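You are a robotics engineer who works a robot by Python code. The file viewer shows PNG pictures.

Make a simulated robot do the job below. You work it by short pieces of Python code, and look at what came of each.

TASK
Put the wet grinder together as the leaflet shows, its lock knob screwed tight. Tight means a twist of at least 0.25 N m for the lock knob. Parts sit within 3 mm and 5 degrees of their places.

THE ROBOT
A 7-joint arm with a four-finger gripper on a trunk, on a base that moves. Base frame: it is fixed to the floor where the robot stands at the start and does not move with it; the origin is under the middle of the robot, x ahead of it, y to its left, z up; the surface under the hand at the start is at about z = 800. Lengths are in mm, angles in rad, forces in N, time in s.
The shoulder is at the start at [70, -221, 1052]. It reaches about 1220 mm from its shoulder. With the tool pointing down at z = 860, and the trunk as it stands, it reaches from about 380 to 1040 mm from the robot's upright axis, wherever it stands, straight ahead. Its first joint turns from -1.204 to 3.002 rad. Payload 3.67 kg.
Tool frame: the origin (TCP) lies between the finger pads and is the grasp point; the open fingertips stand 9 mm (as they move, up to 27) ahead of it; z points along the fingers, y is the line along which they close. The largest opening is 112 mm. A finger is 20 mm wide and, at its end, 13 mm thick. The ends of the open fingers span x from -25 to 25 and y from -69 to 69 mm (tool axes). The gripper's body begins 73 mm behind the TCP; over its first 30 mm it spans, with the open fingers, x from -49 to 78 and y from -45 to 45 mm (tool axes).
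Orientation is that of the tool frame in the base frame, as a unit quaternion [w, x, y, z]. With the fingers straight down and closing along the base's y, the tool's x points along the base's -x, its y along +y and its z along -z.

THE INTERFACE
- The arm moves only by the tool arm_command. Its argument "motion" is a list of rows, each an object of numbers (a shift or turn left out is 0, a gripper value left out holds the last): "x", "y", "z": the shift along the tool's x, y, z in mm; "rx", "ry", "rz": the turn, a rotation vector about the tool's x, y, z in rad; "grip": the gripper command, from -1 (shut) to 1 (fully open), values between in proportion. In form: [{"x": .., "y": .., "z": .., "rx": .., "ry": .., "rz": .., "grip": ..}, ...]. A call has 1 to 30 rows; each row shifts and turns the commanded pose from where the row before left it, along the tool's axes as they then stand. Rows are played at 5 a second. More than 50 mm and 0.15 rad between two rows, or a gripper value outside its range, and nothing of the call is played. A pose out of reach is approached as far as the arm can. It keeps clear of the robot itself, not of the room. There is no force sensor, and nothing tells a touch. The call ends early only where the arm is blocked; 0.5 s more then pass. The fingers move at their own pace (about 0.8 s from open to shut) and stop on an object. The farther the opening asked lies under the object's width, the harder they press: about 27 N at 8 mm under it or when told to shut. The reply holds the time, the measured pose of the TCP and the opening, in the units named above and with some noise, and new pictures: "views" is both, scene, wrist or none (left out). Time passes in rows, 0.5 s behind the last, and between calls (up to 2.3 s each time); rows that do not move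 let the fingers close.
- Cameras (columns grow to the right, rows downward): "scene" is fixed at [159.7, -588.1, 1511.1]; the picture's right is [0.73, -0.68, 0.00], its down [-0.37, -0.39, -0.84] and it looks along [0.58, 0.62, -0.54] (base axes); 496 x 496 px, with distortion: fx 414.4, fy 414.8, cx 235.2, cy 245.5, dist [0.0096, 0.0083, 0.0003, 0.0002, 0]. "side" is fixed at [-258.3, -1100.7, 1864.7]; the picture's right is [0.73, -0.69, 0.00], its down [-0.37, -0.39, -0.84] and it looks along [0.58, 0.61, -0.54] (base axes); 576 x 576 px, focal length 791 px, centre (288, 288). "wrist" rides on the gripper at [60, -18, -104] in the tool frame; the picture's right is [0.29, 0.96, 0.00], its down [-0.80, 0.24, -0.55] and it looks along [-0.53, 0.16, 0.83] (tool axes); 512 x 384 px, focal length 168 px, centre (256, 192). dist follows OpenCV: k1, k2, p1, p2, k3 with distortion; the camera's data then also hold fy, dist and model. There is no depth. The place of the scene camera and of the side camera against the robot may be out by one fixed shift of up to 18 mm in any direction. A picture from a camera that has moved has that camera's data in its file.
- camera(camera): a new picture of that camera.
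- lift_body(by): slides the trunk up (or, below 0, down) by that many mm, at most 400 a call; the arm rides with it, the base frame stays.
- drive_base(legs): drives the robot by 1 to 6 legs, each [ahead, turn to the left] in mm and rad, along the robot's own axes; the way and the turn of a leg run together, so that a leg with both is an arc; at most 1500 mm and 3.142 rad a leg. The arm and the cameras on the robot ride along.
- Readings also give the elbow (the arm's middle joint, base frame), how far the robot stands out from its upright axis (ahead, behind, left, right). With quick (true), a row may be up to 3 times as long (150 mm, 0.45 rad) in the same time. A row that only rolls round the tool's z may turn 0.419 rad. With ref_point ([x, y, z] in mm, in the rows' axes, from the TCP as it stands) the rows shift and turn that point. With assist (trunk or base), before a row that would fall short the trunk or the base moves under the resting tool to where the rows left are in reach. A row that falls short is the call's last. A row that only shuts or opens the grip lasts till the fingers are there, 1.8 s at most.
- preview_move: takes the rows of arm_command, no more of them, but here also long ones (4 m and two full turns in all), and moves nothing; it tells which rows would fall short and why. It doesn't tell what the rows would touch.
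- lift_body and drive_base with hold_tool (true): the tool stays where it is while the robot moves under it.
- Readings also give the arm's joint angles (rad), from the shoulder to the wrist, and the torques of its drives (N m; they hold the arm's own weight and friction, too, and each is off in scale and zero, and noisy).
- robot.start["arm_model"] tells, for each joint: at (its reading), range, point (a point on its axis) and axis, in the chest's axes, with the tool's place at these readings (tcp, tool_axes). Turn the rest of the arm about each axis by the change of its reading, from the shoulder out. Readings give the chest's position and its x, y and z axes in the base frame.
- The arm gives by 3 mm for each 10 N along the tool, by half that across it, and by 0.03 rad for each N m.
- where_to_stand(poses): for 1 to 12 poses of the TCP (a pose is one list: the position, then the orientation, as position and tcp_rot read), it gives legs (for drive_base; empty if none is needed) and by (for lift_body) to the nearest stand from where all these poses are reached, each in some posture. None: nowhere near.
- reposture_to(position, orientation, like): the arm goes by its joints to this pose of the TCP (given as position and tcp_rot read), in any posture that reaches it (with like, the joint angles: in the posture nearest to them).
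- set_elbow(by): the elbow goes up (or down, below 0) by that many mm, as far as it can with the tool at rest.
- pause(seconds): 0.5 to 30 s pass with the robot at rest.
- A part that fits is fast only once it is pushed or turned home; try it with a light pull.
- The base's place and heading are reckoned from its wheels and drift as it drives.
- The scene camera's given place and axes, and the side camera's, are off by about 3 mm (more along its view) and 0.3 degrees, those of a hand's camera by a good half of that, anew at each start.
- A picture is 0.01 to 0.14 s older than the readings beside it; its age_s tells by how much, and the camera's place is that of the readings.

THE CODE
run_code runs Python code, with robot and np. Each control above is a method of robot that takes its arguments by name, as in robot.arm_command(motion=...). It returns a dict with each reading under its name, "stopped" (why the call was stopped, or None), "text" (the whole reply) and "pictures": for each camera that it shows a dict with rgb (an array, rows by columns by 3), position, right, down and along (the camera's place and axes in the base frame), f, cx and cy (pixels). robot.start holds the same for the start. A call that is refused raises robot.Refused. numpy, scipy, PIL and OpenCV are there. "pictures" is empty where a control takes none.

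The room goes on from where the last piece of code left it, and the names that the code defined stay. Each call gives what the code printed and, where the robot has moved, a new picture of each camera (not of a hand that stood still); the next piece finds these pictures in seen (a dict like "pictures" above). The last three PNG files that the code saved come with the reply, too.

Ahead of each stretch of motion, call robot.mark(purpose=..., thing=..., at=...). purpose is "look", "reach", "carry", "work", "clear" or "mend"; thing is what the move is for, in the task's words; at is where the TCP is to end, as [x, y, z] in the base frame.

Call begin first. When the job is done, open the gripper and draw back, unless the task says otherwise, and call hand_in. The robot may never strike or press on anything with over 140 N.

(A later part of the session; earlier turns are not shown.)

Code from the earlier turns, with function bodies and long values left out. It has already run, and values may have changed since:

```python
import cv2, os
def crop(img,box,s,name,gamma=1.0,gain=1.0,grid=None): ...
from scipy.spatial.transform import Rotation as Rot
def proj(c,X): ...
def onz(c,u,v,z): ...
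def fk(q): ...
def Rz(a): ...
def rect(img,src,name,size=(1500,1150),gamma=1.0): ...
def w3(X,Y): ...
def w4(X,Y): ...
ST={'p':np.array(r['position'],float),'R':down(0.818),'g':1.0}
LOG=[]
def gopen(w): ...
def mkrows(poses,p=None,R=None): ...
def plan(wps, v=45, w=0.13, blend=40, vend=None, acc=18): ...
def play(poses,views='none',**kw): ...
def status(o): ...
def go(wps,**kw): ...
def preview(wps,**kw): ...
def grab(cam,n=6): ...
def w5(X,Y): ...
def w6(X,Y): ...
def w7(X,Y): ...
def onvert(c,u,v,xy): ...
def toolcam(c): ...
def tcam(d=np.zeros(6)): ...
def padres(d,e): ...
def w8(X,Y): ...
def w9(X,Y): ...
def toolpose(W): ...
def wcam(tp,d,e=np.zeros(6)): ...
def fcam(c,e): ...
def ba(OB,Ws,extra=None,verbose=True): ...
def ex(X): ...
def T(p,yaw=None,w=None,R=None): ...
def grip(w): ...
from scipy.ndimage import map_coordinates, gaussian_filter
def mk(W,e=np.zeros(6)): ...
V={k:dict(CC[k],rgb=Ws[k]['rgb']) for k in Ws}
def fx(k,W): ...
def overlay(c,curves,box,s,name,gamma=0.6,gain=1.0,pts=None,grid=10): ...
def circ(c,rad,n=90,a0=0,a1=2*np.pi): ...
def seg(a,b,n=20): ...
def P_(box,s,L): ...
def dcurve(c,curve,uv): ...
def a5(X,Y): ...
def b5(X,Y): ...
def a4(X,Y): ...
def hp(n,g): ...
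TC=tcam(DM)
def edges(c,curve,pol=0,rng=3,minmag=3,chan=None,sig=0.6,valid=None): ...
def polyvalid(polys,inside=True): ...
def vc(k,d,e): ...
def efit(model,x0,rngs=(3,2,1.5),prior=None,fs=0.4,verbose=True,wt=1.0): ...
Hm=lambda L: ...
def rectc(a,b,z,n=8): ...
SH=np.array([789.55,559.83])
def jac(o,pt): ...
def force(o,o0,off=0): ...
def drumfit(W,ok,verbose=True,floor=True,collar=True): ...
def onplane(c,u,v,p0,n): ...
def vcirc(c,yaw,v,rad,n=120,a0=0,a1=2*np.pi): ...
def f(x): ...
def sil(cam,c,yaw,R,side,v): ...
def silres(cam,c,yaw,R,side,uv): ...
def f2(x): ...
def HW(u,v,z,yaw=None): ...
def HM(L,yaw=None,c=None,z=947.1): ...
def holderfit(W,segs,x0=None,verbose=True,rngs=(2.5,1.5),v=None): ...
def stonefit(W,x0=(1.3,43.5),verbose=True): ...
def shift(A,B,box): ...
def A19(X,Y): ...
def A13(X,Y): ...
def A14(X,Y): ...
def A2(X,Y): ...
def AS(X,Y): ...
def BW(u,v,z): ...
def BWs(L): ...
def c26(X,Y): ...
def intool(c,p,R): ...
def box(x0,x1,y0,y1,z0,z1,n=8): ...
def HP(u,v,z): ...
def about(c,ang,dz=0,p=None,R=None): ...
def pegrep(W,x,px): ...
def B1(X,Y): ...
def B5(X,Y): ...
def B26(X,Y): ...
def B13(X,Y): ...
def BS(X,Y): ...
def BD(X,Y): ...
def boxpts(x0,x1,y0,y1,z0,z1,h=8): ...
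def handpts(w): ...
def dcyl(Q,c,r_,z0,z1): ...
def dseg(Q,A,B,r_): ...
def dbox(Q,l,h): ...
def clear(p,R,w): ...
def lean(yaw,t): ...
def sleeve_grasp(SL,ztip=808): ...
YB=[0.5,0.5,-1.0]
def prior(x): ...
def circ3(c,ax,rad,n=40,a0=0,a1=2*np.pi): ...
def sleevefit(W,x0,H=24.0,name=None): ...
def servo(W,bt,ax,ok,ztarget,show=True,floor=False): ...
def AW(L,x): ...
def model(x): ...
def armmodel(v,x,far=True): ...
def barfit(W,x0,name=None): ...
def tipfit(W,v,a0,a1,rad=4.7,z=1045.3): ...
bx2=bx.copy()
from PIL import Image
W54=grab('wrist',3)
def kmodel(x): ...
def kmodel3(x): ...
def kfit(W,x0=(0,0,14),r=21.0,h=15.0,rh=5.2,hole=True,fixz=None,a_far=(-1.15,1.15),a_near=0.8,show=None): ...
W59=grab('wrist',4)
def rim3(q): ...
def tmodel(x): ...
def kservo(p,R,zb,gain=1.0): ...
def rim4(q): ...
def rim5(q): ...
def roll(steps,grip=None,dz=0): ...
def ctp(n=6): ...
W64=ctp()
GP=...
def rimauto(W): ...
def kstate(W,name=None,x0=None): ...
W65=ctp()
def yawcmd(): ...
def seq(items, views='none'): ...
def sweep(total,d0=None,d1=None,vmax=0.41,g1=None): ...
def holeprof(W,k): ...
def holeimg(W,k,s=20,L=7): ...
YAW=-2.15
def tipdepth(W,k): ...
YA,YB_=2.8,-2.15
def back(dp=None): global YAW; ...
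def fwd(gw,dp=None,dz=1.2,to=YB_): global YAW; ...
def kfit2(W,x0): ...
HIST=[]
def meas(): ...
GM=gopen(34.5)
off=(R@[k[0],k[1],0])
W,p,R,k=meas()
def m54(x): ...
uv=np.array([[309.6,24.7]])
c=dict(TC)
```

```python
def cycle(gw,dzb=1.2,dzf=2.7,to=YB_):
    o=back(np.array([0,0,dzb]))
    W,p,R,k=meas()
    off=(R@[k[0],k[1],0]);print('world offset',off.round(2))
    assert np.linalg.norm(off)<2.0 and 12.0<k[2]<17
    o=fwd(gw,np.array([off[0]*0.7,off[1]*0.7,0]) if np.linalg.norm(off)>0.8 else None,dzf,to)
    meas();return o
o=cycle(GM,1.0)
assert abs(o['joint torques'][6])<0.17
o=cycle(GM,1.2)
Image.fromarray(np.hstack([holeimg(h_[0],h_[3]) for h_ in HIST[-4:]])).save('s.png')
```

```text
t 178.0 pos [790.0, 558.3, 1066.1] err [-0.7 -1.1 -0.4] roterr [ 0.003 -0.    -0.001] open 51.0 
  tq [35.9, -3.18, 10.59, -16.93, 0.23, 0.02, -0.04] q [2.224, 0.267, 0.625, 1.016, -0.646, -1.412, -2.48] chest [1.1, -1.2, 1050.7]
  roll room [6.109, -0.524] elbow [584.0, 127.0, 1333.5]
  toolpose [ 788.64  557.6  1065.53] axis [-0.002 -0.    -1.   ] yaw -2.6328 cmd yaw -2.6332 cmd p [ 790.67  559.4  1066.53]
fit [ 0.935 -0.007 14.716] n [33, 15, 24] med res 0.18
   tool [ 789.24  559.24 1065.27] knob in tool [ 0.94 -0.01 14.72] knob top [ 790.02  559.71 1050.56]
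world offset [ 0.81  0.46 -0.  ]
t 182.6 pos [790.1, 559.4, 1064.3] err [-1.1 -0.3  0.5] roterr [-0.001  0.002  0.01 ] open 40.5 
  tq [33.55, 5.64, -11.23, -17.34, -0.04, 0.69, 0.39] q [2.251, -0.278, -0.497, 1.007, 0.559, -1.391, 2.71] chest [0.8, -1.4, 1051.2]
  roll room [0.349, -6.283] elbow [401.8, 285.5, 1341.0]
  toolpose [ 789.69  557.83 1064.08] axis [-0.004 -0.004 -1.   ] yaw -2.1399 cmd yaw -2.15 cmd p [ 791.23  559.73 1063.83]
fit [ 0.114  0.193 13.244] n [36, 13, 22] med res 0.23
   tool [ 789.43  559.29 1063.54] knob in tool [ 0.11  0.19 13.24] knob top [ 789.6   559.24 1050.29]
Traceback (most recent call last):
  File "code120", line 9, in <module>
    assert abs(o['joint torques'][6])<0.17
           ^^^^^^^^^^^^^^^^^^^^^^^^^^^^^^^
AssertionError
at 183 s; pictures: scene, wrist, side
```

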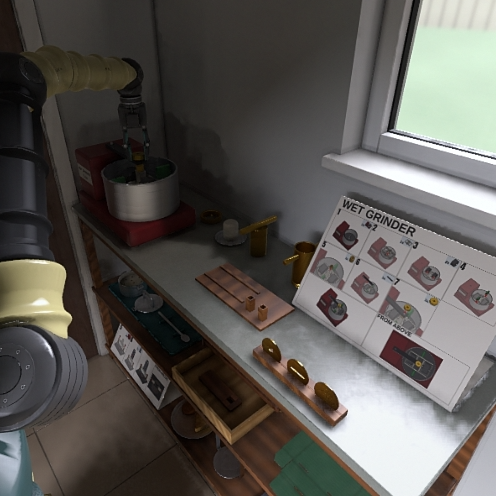

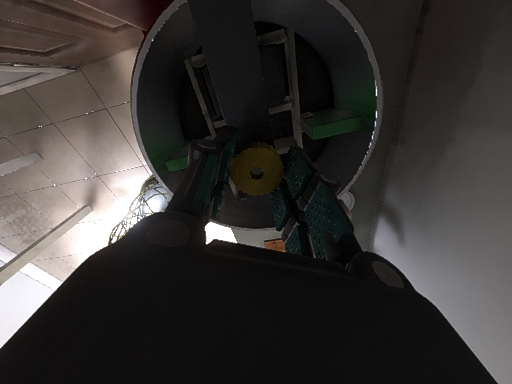

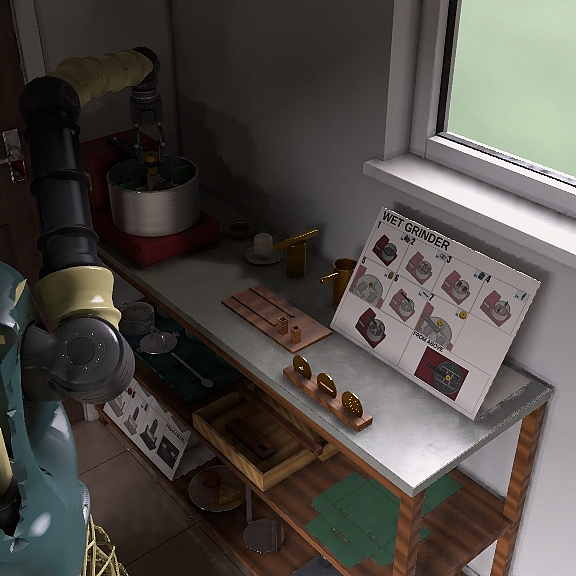

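```python
def unwrap(W,k,s=14,L=26):
    return holeimg(W,k,s=s,L=L)
Image.fromarray(np.hstack([holeimg(h_[0],h_[3]) for h_ in HIST[-4:]])).save('s.png')
Image.fromarray(np.hstack([holeimg(h_[0],h_[3],s=11,L=28) for h_ in HIST[-2:]])).save('w.png')
S=fx('S',grab('scene',12));D=fx('D',grab('side',12))
crop(np.hstack([S['rgb'][135:185,117:157],D['rgb'][135:185,131:171]]),[0,0,80,50],14,'d.png',0.55,2.2)
# table height beside the knob's old place, from the foot of the brass cylinder
for k_ in (40,56,57): print(k_,V[k_]['position'].round(1))
print([ (o_['clock'],o_['joint torques'][6]) for o_ in LOG[-14:]])
```

```text
40 [ 890.4   74.2 1000. ]
56 [849.3  53.3 987.8]
57 [850.2  53.2 933.8]
[(142.4, 0.01), (143.1, 0.05), (144.5, -0.02), (145.4, 0.07), (147.8, 0.04), (149.9, 0.02), (154.0, 0.02), (158.3, -0.01), (162.0, 0.02), (165.7, 0.07), (169.8, -0.03), (173.8, 0.03), (178.0, -0.04), (182.6, 0.39)]
at 183 s; pictures: s.png, w.png, d.png
```

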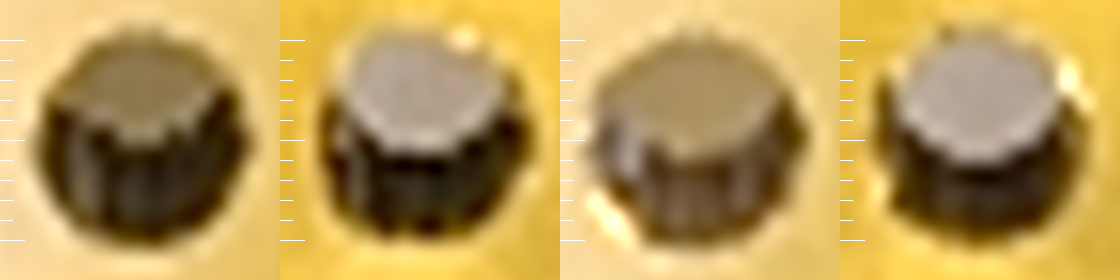

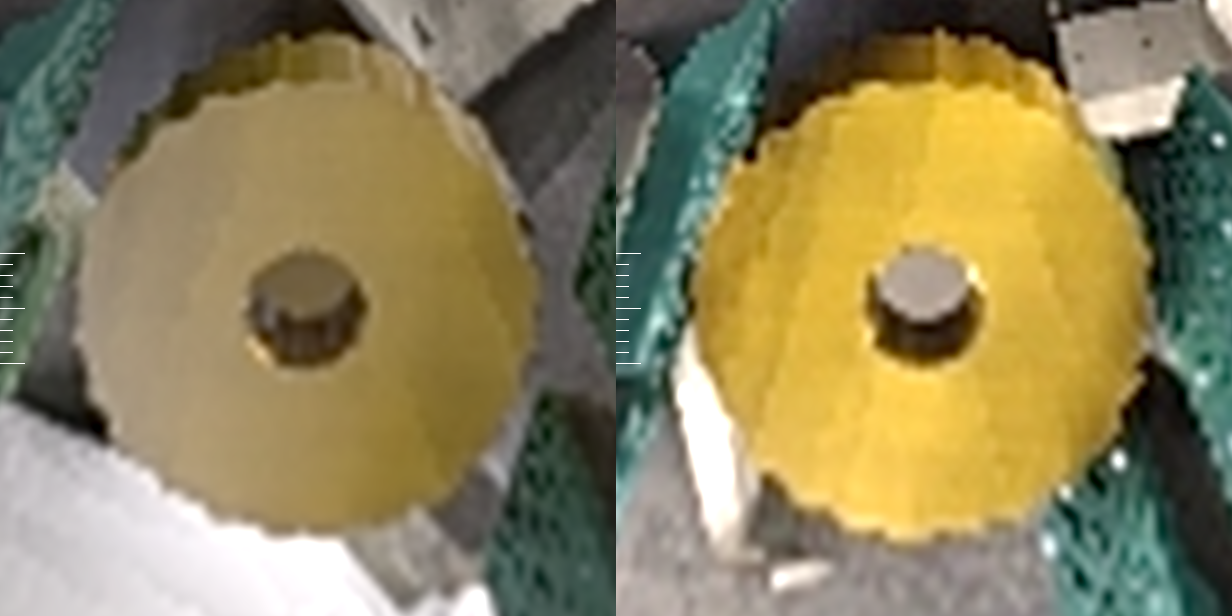

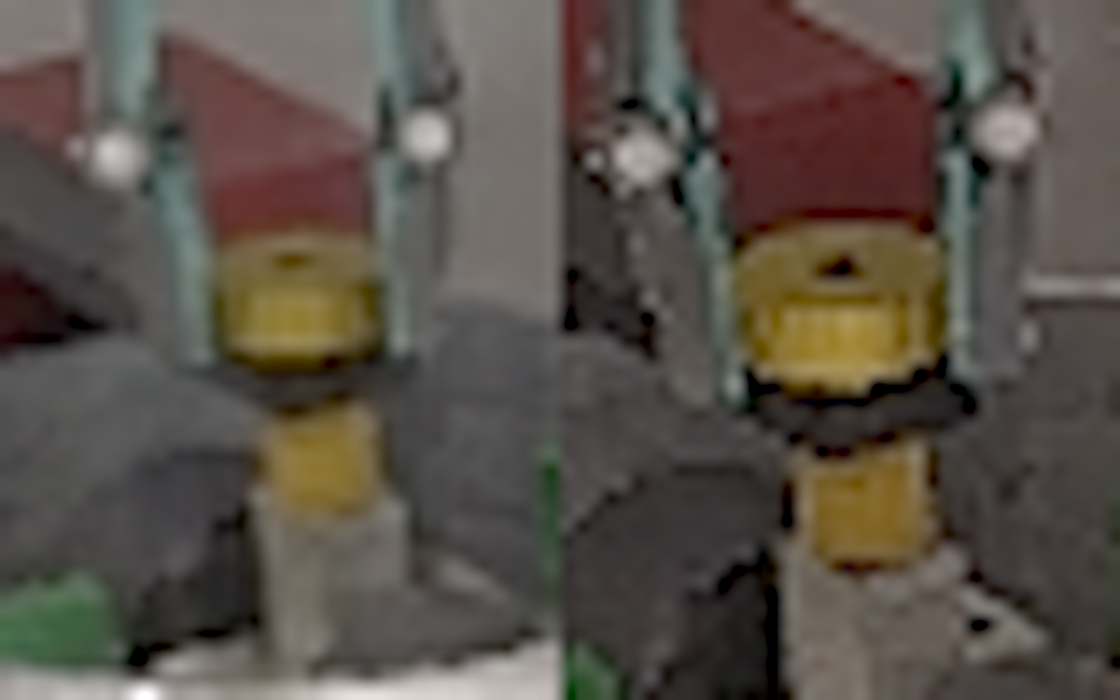

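```python
o=seq([(None,0,-1.0),(None,0.08,None),(None,0.07,None)]);YAW-=0.15
W,p,R,k=meas()
Image.fromarray(np.hstack([holeimg(h_[0],h_[3],s=11,L=28) for h_ in HIST[-2:]])).save('w.png')
def flute(W,k):
    c=dict(TC);c['rgb']=W['rgb'];t=np.linspace(0,2*np.pi,720,endpoint=False)
    a=np.arctan2(c['position'][1]-k[1],c['position'][0]-k[0])
    rr=np.linspace(19.5,22.5,13);img=W['rgb']@np.array(YB)
    P=k+np.stack([rr[:,None]*np.cos(t+a),rr[:,None]*np.sin(t+a),0*rr[:,None]*t],-1)
    val=map_coordinates(img,(proj(c,P.reshape(-1,3))-0.5).T[::-1],order=3).reshape(13,-1).mean(0)
    val=val-gaussian_filter(val,15,mode='wrap');m_=np.abs(t-np.pi)<0.8
    return {n:(np.abs((val*np.exp(-1j*n*t))[m_].mean()).round(2),np.angle((val*np.exp(-1j*n*(t-np.pi)))[m_].mean()).round(2)) for n in (20,24,28,32)}
for h_ in HIST[-7:]: print(flute(h_[0],h_[3]))
```

```text
t 183.6 pos [790.1, 559.4, 1064.3] err [-1.1 -0.3  0.5] roterr [-0.002  0.004  0.038] open 40.9 
  tq [33.78, 7.64, -10.22, -15.32, 0.29, 0.31, 0.71] q [2.246, -0.284, -0.517, 1.009, 0.579, -1.396, 2.822] chest [1.0, -1.2, 1051.2]
  roll room [0.175, -6.283] elbow [395.3, 288.4, 1342.1]
  toolpose [ 789.6   558.43 1064.66] axis [-0.006 -0.004 -1.   ] yaw -2.2616 cmd yaw -2.3 cmd p [ 791.23  559.73 1063.83]
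fit [ 0.067  0.59  13.423] n [31, 13, 21] med res 0.24
   tool [ 789.44  559.61 1063.51] knob in tool [ 0.07  0.59 13.42] knob top [ 789.87  559.24 1050.09]
{20: (np.float64(0.25), np.float64(1.66)), 24: (np.float64(0.26), np.float64(-1.69)), 28: (np.float64(0.09), np.float64(2.24)), 32: (np.float64(0.05), np.float64(-0.2))}
{20: (np.float64(0.1), np.float64(-1.08)), 24: (np.float64(0.43), np.float64(-1.07)), 28: (np.float64(0.14), np.float64(0.94)), 32: (np.float64(0.18), np.float64(1.69))}
{20: (np.float64(0.2), np.float64(2.73)), 24: (np.float64(0.53), np.float64(-2.25)), 28: (np.float64(0.09), np.float64(-0.84)), 32: (np.float64(0.05), np.float64(2.96))}
{20: (np.float64(0.08), np.float64(-1.62)), 24: (np.float64(0.46), np.float64(-2.25)), 28: (np.float64(0.14), np.float64(-0.54)), 32: (np.float64(0.04), np.float64(2.14))}
{20: (np.float64(0.24), np.float64(-0.66)), 24: (np.float64(0.51), np.float64(2.79)), 28: (np.float64(0.13), np.float64(0.72)), 32: (np.float64(0.06), np.float64(1.33))}
{20: (np.float64(0.19), np.float64(1.92)), 24: (np.float64(0.53), np.float64(-1.53)), 28: (np.float64(0.2), np.float64(-2.34)), 32: (np.float64(0.1), np.float64(1.58))}
{20: (np.float64(0.18), np.float64(1.03)), 24: (np.float64(0.5), np.float64(-2.1)), 28: (np.float64(0.18), np.float64(-2.21)), 32: (np.float64(0.13), np.float64(1.18))}
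at 184 s; pictures: scene, wrist, side, w.png
```

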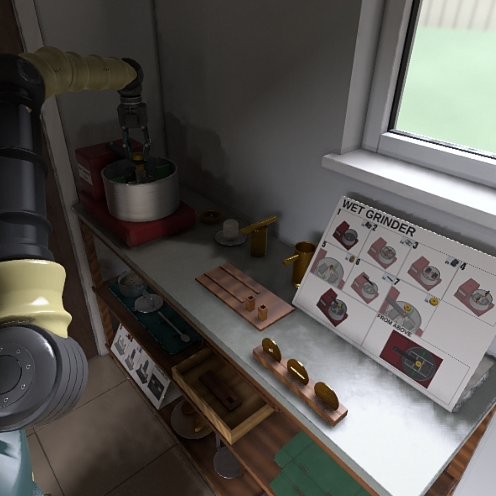

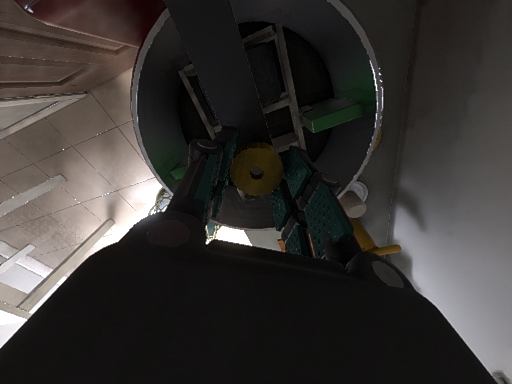

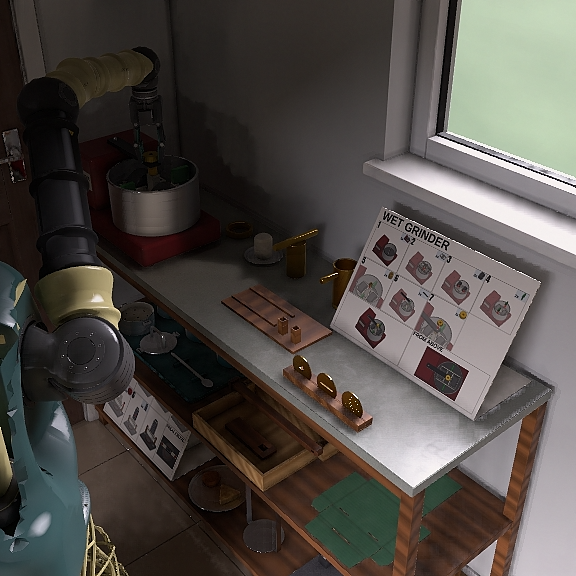

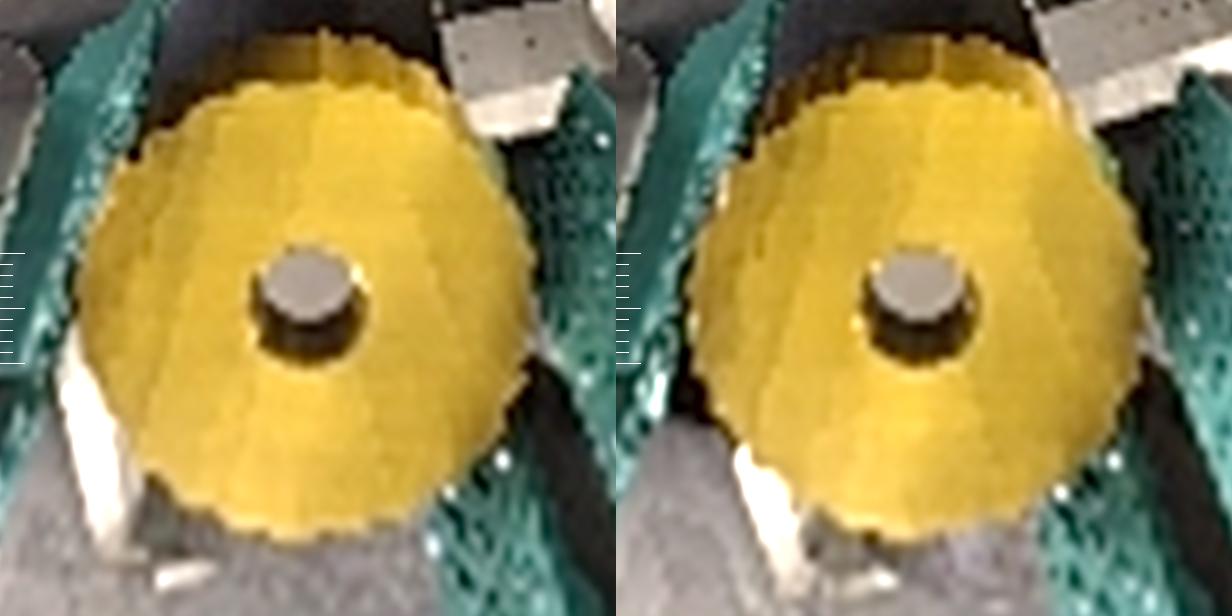

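```python
VV=[]
for W in [W59,W64,W65]+[h_[0] for h_ in HIST]:
    p,R,v=drumfit(W,rimauto(W),collar=False,floor=False,verbose=False)
    v=dict(v);ref=np.percentile(v['rgb'][20:140,160:350].mean(2),70);v['rgb']=np.clip(v['rgb']*(70/ref),0,255);VV.append(v)
    print(v['position'].round(1))
ok_=lambda q: cv2.pointPolygonTest(GP.astype(np.float32),(float(q[0]),float(q[1])),True)<-3
use=[0,2,3,4,5,6]
def barm(x):
    cx,yaw,z,hw=x;u=np.array([-np.sin(yaw),np.cos(yaw),0]);n=np.array([u[1],-u[0],0]);c0=np.array([cx,560,z]);out=[]
    for i in use:
        v=VV[i]
        for s_ in (1,-1):
            cv=c0+s_*hw*n+np.linspace(30,110,20)[:,None]*u
            side=(v['position']-c0)@n*s_-hw
            if side<0: out.append((v,cv,dict(pol=0,minmag=3,valid=ok_)))
    return out
bx_,E=efit(barm,[789.8,-0.057,1031.5,17],rngs=(3,2,1.5))
ims=[overlay(VV[i],[cv for c_,cv,_ in barm(bx_) if c_ is VV[i]],[100,0,360,200],2,None,0.7) for i in use]
Image.fromarray(np.vstack([np.hstack(ims[:3]),np.hstack(ims[3:])])).save('w.png')
ims=[overlay(V[k_],[circ([918.4,-23.4,801.4],31,80)],[0,40,260,240],2,None,0.7) for k_ in (40,56,57)]
Image.fromarray(np.hstack(ims)).save('s.png')
```

```text
[ 806.4  577.4 1197.3]
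[ 770.5  501.9 1171.9]
[ 781.9  620.  1171.3]
[ 850.6  558.6 1169.4]
[ 806.6  618.  1168.5]
[ 832.6  604.2 1169.8]
[ 806.3  617.5 1168.8]
[ 831.6  603.2 1168.4]
[ 806.2  618.3 1166.5]
[ 813.4  616.3 1166.4]
fit [ 789.998   -0.064 1031.571   16.801] n [11, 18, 16, 16, 7, 15, 14, 15, 14, 14] med res 0.31
at 184 s; pictures: w.png, s.png
```

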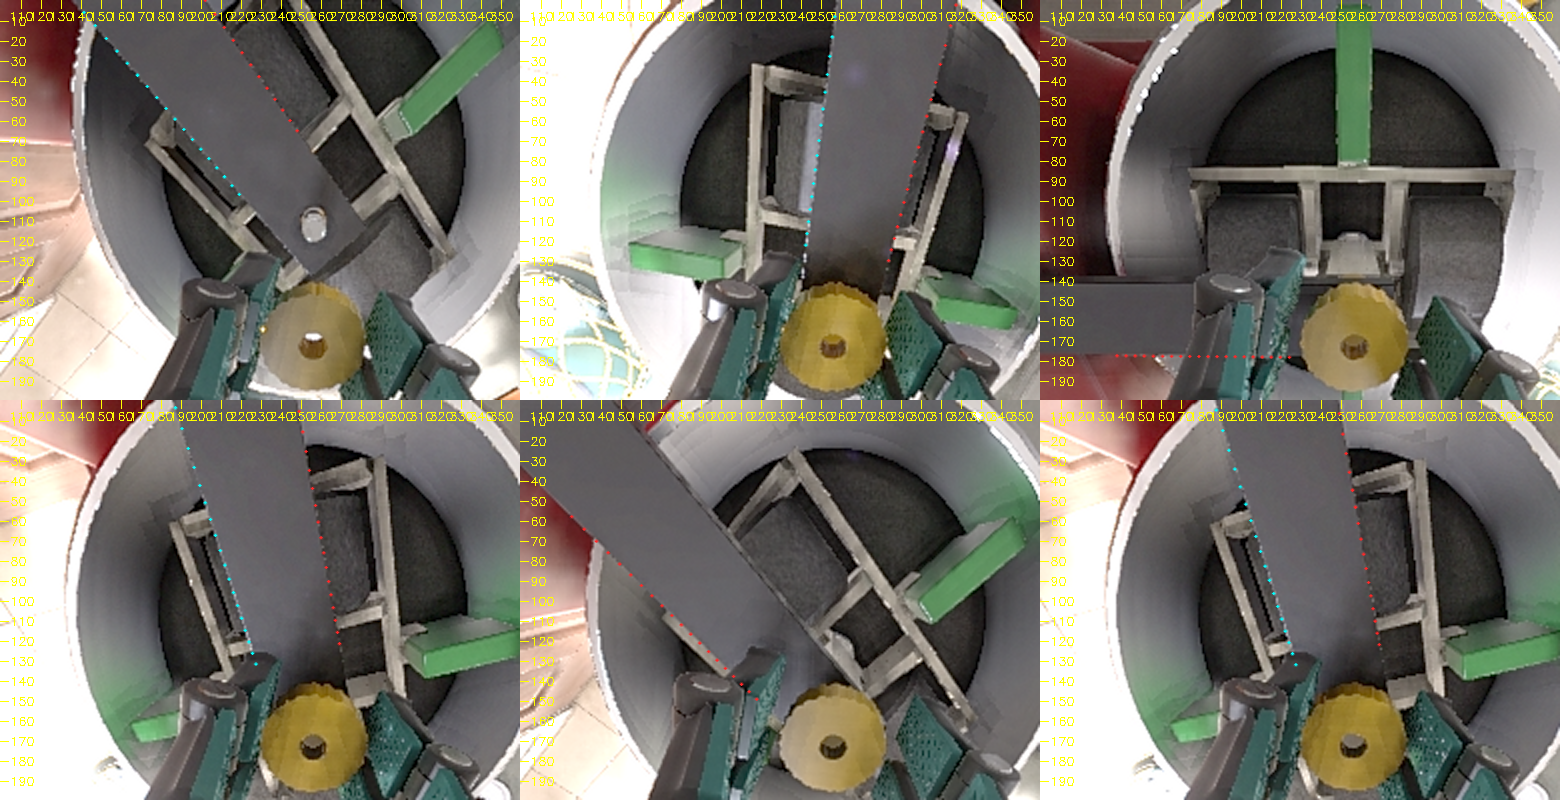

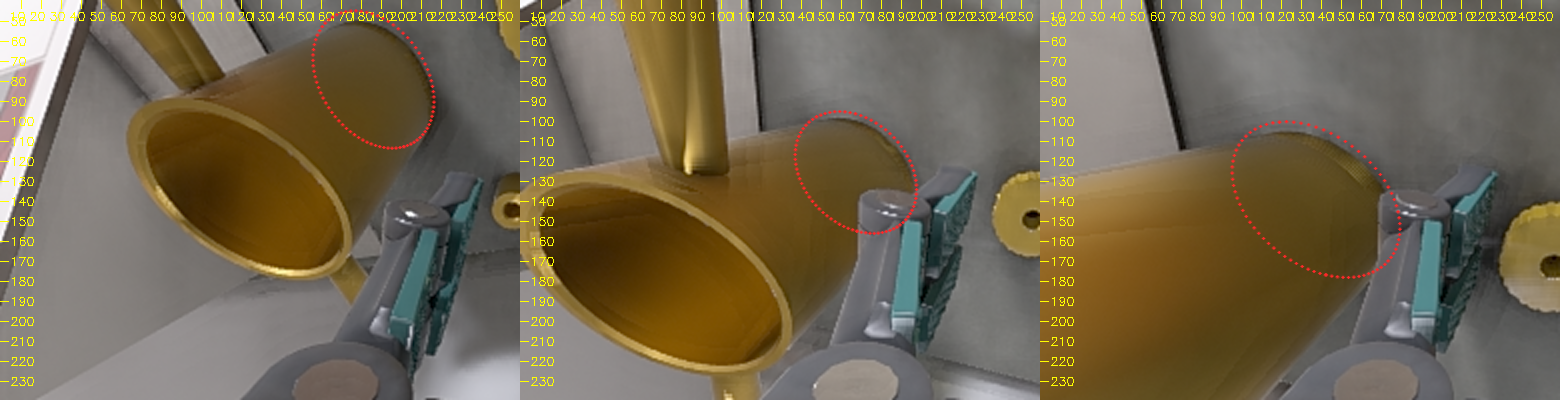

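```python
def ortho(v,z,x0,x1,y0,y1,st=0.5):
    X,Y=np.meshgrid(np.arange(x0,x1,st),np.arange(y0,y1,st));P=np.stack([X,Y,0*X+z],-1).reshape(-1,3)
    uv=proj(v,P)-0.5;return map_coordinates(np.log(v['rgb'].mean(2)+5),uv.T[::-1],order=1,mode='nearest').reshape(X.shape)
# foot of the brass cylinder, three views
def cm(x):
    out=[]
    for k_,(a0,a1) in ((40,(0.9,2.8)),(56,(1.9,3.3)),(57,(2.0,3.2))):
        out.append((V[k_],circ([x[0],x[1],x[2]],x[3],25,a0,a1),dict(chan=YB,pol=0,minmag=2)))
    return out
cx_,E=efit(cm,[920,-23.4,801,29],rngs=(5,3,2,1.5))
ims=[overlay(c_,[cv],[90,40,230,180],4,None,0.7,grid=20) for c_,cv,_ in cm(cx_)]
Image.fromarray(np.hstack(ims)).save('s.png')
# knob's outline seen from the side in earlier passes
for k_ in (13,19,24,26,33,34,25,20):
    print(k_,proj(V[k_],np.array([[908.4,70.85,810]]))[0].round(0))
ims=[]
for k_ in (19,20,24,25,26,33,34):
    u_=proj(V[k_],np.array([[908.4,70.85,810]]))[0].astype(int)
    ims.append(overlay(V[k_],[circ([908.4,70.85,817.75],20.9,30),circ([908.4,70.85,804.2],20.9,30)],[u_[0]-18,u_[1]-18,u_[0]+18,u_[1]+18],10,None,0.8,grid=None))
Image.fromarray(np.vstack([np.hstack(ims[:4]),np.hstack(ims[4:]+[ims[0]*0])])).save('w.png')
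```

```text
fit [921.638 -24.933 798.409  30.117] n [25, 25, 21] med res 0.21
13 [200. 200.]
19 [247. 212.]
24 [277. 228.]
26 [274. 210.]
33 [297. 234.]
34 [304. 256.]
25 [280. 252.]
20 [246. 234.]
at 184 s; pictures: s.png, w.png
```

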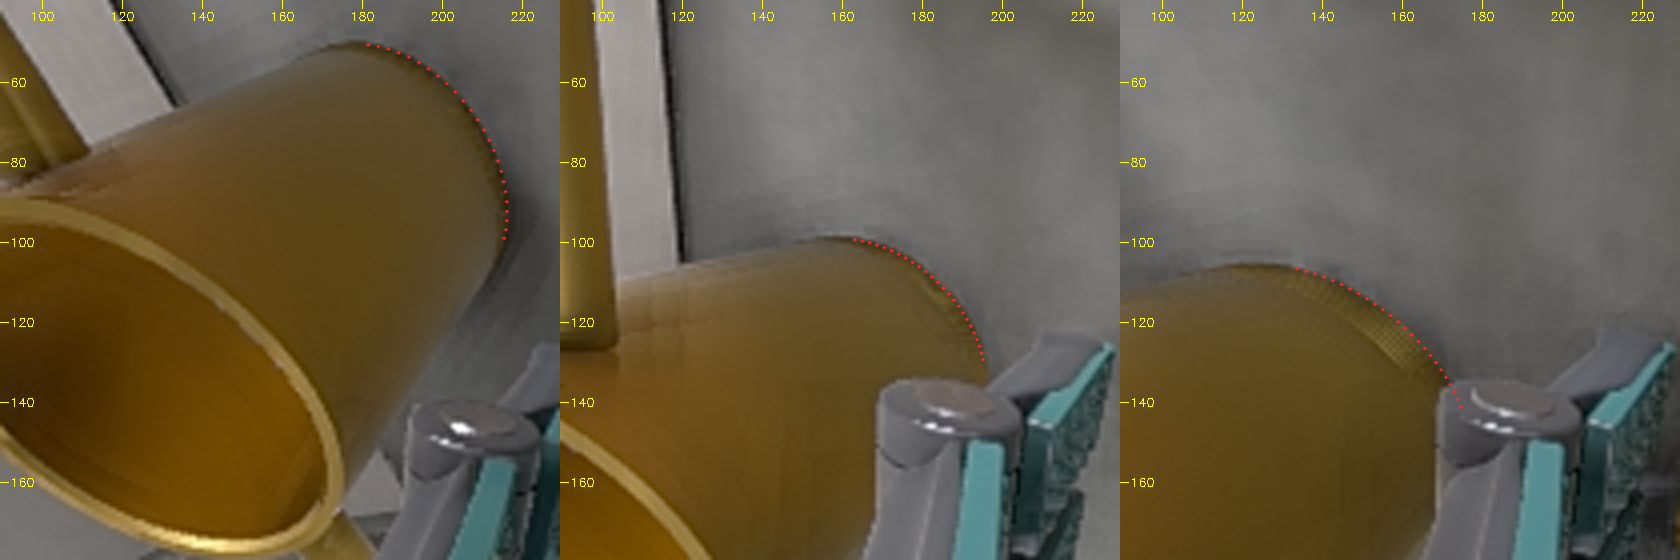

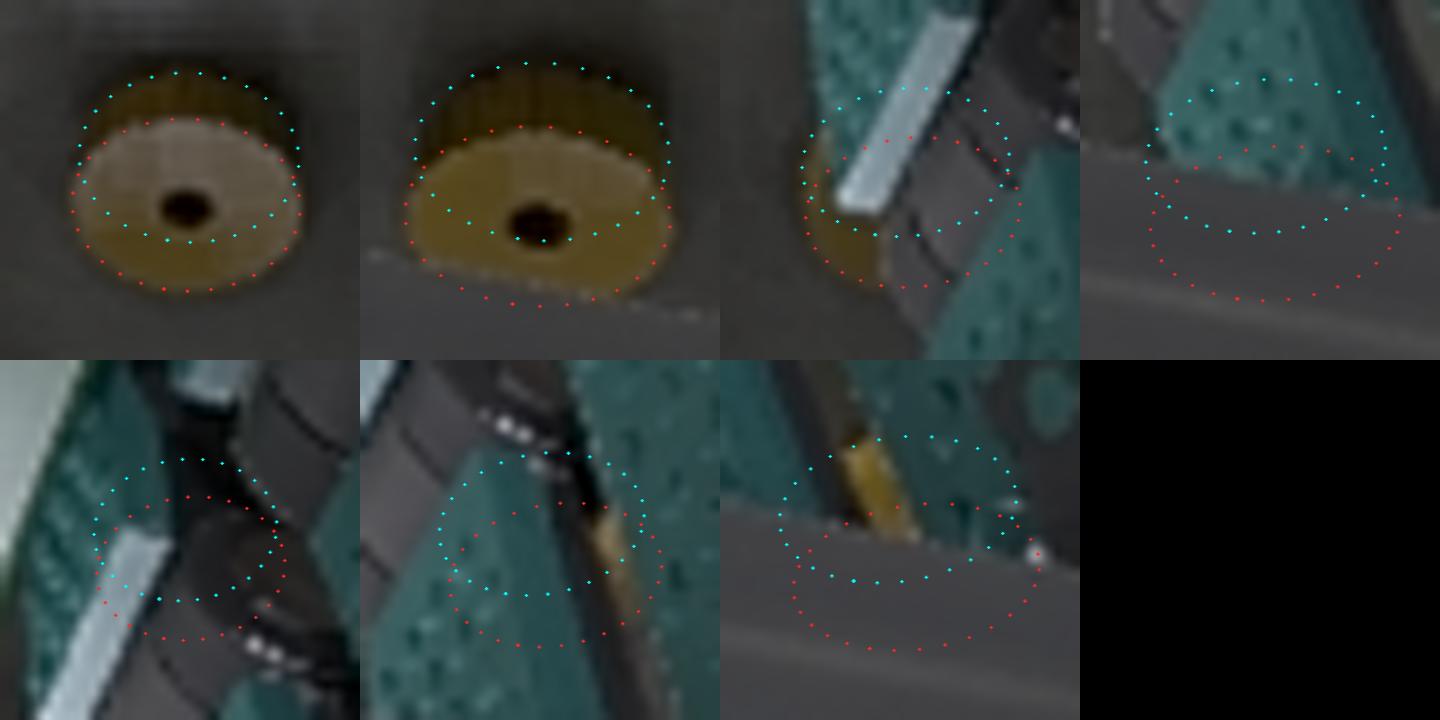

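```python
end=np.array([745,520,1190.])
robot.mark(purpose='clear',thing='lock knob',at=end.tolist())
Rr=ST['R']@Rot.from_rotvec([0,0,-0.035]).as_matrix()
p0=ST['p'].copy()
rel=[(p0,Rr,gopen(44)),(p0,Rr,gopen(62))]
sv=dict(ST);ST['R']=Rr;ST['g']=gopen(62)
ps=plan([(p0+[0,0,60],None,gopen(70)),(end,Rz(0.4)@Rr,gopen(90))],v=40,w=0.12,blend=25)
ST.update(sv)
pv=robot.preview_move(motion=mkrows(rel+ps))['text'];print(pv)
assert 'every row is in reach' in pv
o=play(rel+ps)
WF=grab('wrist',8);VF=mk(WF)
crop(WF['rgb'],[106,0,406,225],4,'w.png',0.6,1.3,None)
S=fx('S',grab('scene',12));D=fx('D',grab('side',12))
crop(np.hstack([S['rgb'][125:255,70:200],D['rgb'][130:260,90:220]]),[0,0,260,130],6,'s.png',0.55,2.0);
```

```text
every row is in reach
t 186.5 pos [745.9, 519.4, 1190.5] err [ 0.9 -0.6  0.5] roterr [ 0.001 -0.     0.   ] open 89.5 
  tq [30.89, 6.99, -8.45, -18.66, -0.05, -0.11, 0.0] q [2.457, -0.258, -0.398, 1.079, 0.442, -1.48, 2.47] chest [1.2, -0.1, 1053.0]
at 186 s; pictures: scene, wrist, side, w.png, s.png
```

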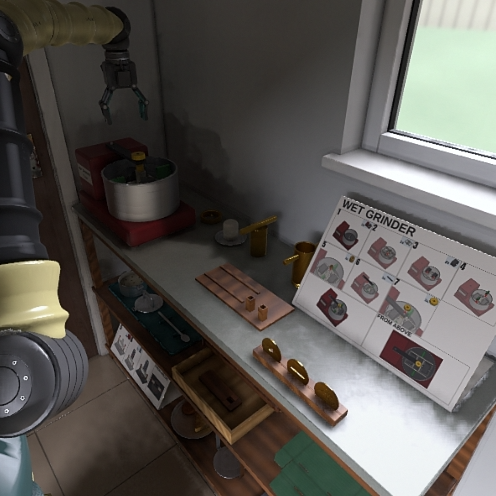

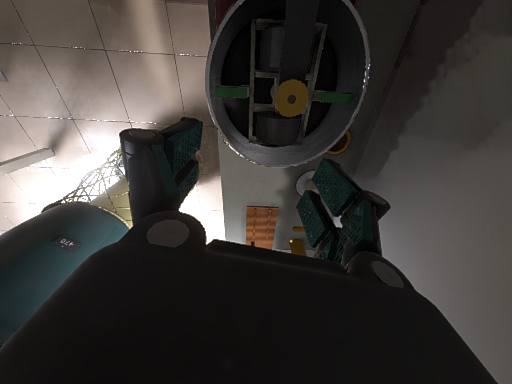

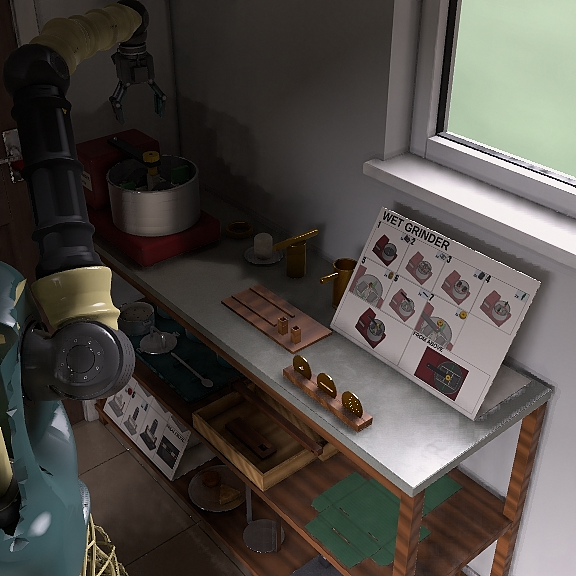

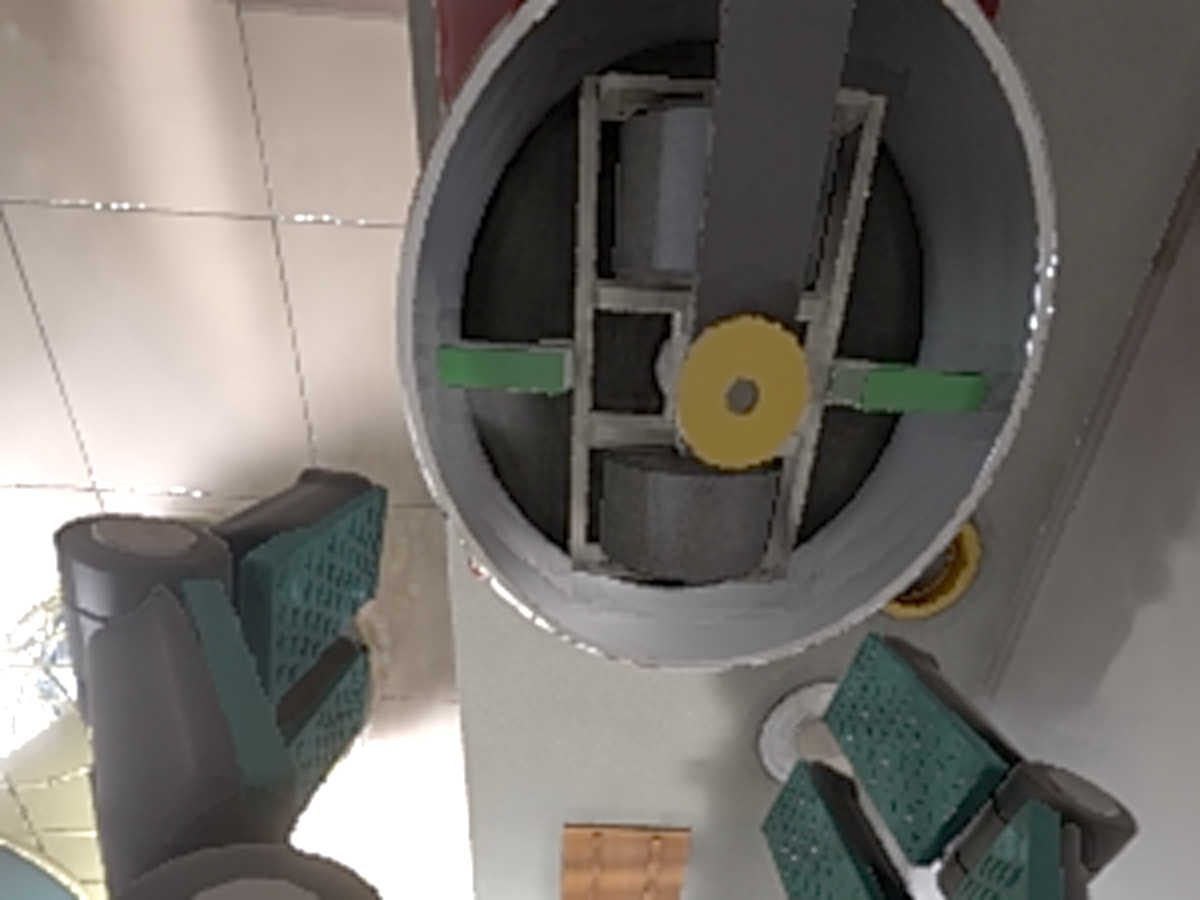

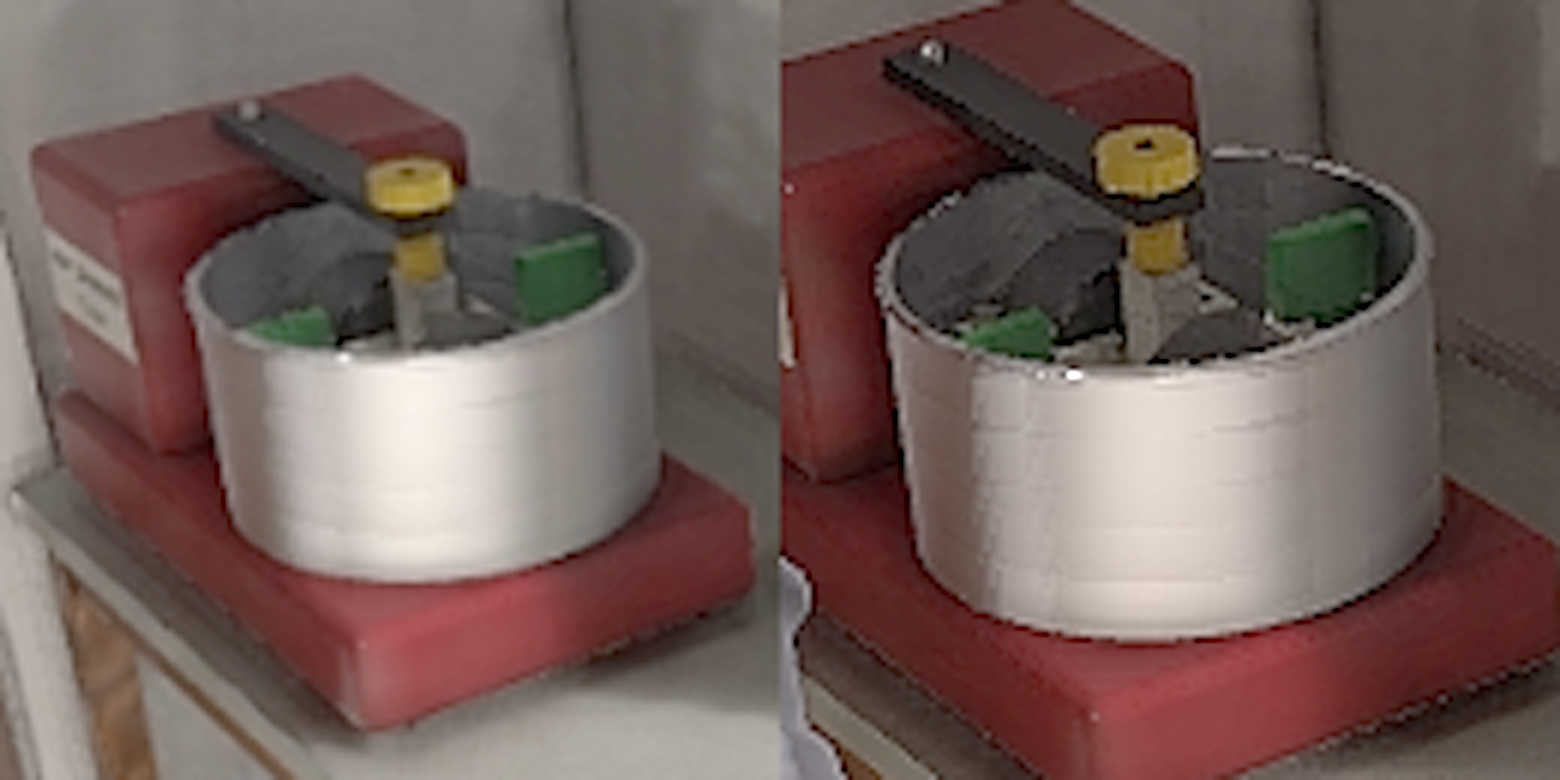

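```python
S0=V['S']['rgb'];D0=V['D']['rgb']
a=crop(np.hstack([S0[100:470,60:496],S['rgb'][100:470,60:496]]),[0,0,872,370],2,'s.png',0.7,1.2)
def fl_world(W):
    p,R,v=drumfit(W,lambda q: q[1]>6 and cv2.pointPolygonTest(GP.astype(np.float32),(float(q[0]),float(q[1])),True)<-3 if W is not WF else (q[1]>25),collar=False,floor=False,verbose=False)
    def m_(x): return [(v,circ([x[0],x[1],1050.1],5.1,24),dict(chan=YB,pol=0,minmag=3))]
    x,_=efit(m_,[789.7,559.7],rngs=(3,1.5),verbose=False)
    t=np.linspace(0,2*np.pi,720,endpoint=False);a=np.arctan2(*(v['position'][:2]-x)[::-1])
    rr=np.linspace(19.5,22.5,13);img=W['rgb']@np.array(YB)
    P=np.r_[x,1050.1]+np.stack([rr[:,None]*np.cos(t),rr[:,None]*np.sin(t),0*rr[:,None]*t],-1)
    val=map_coordinates(img,(proj(v,P.reshape(-1,3))-0.5).T[::-1],order=3).reshape(13,-1).mean(0)
    val=val-gaussian_filter(val,15,mode='wrap');mm=np.cos(t-a)<-0.65
    z=(val*np.exp(-24j*t))[mm].mean();return x.round(2),abs(z).round(2),(-np.angle(z)/24).round(3),p,R,v
for W in (HIST[-2][0],HIST[-1][0],WF): r_=fl_world(W);print(r_[:3])
v=r_[5]
u=np.array([np.sin(0.057),np.cos(0.057),0]);n=np.array([u[1],-u[0],0]);c0=np.r_[SH,0]
o_=[seg(c0+[0,0,985]+n*30,c0+[0,0,985]+n*105),seg(c0+[0,0,985]-n*30,c0+[0,0,985]-n*105),seg(c0+[0,0,1031.6]+u*25,c0+[0,0,1031.6]+u*110)]
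overlay(v,o_,[196,0,386,175],5,'w.png',0.6,1.3,grid=None);
```

```text
(array([789.55, 559.41]), np.float64(0.56), np.float64(-0.065))
(array([789.4 , 559.42]), np.float64(0.49), np.float64(0.076))
(array([789.76, 559.9 ]), np.float64(0.4), np.float64(0.072))
at 186 s; pictures: s.png, w.png
```

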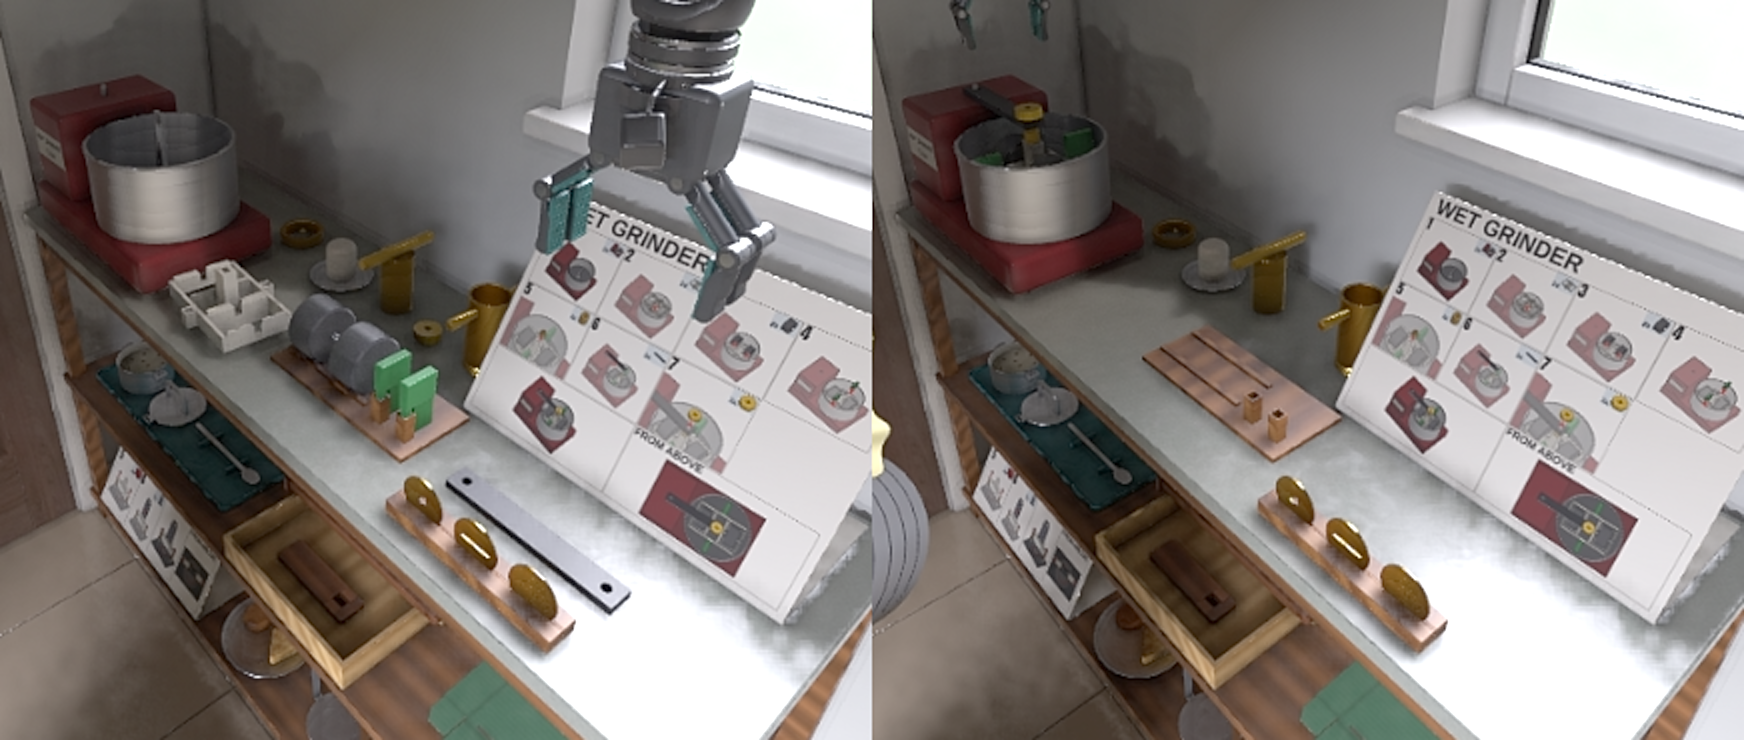

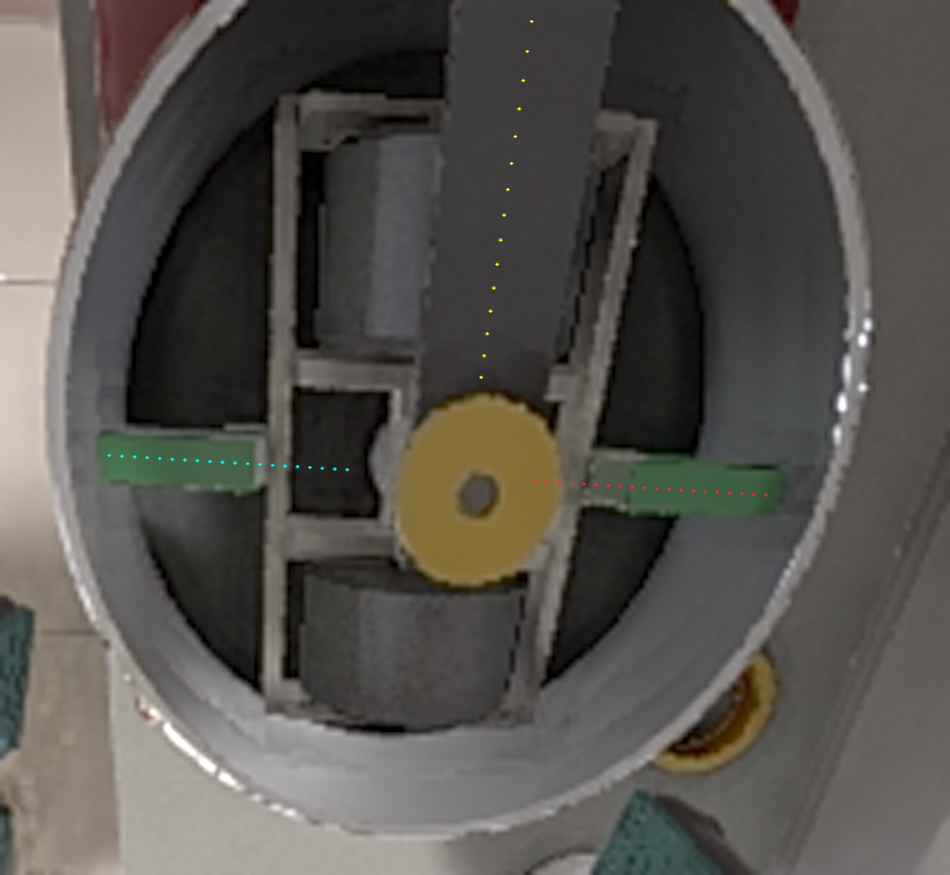

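Request:
hand_in()

```text
Handed in.
```

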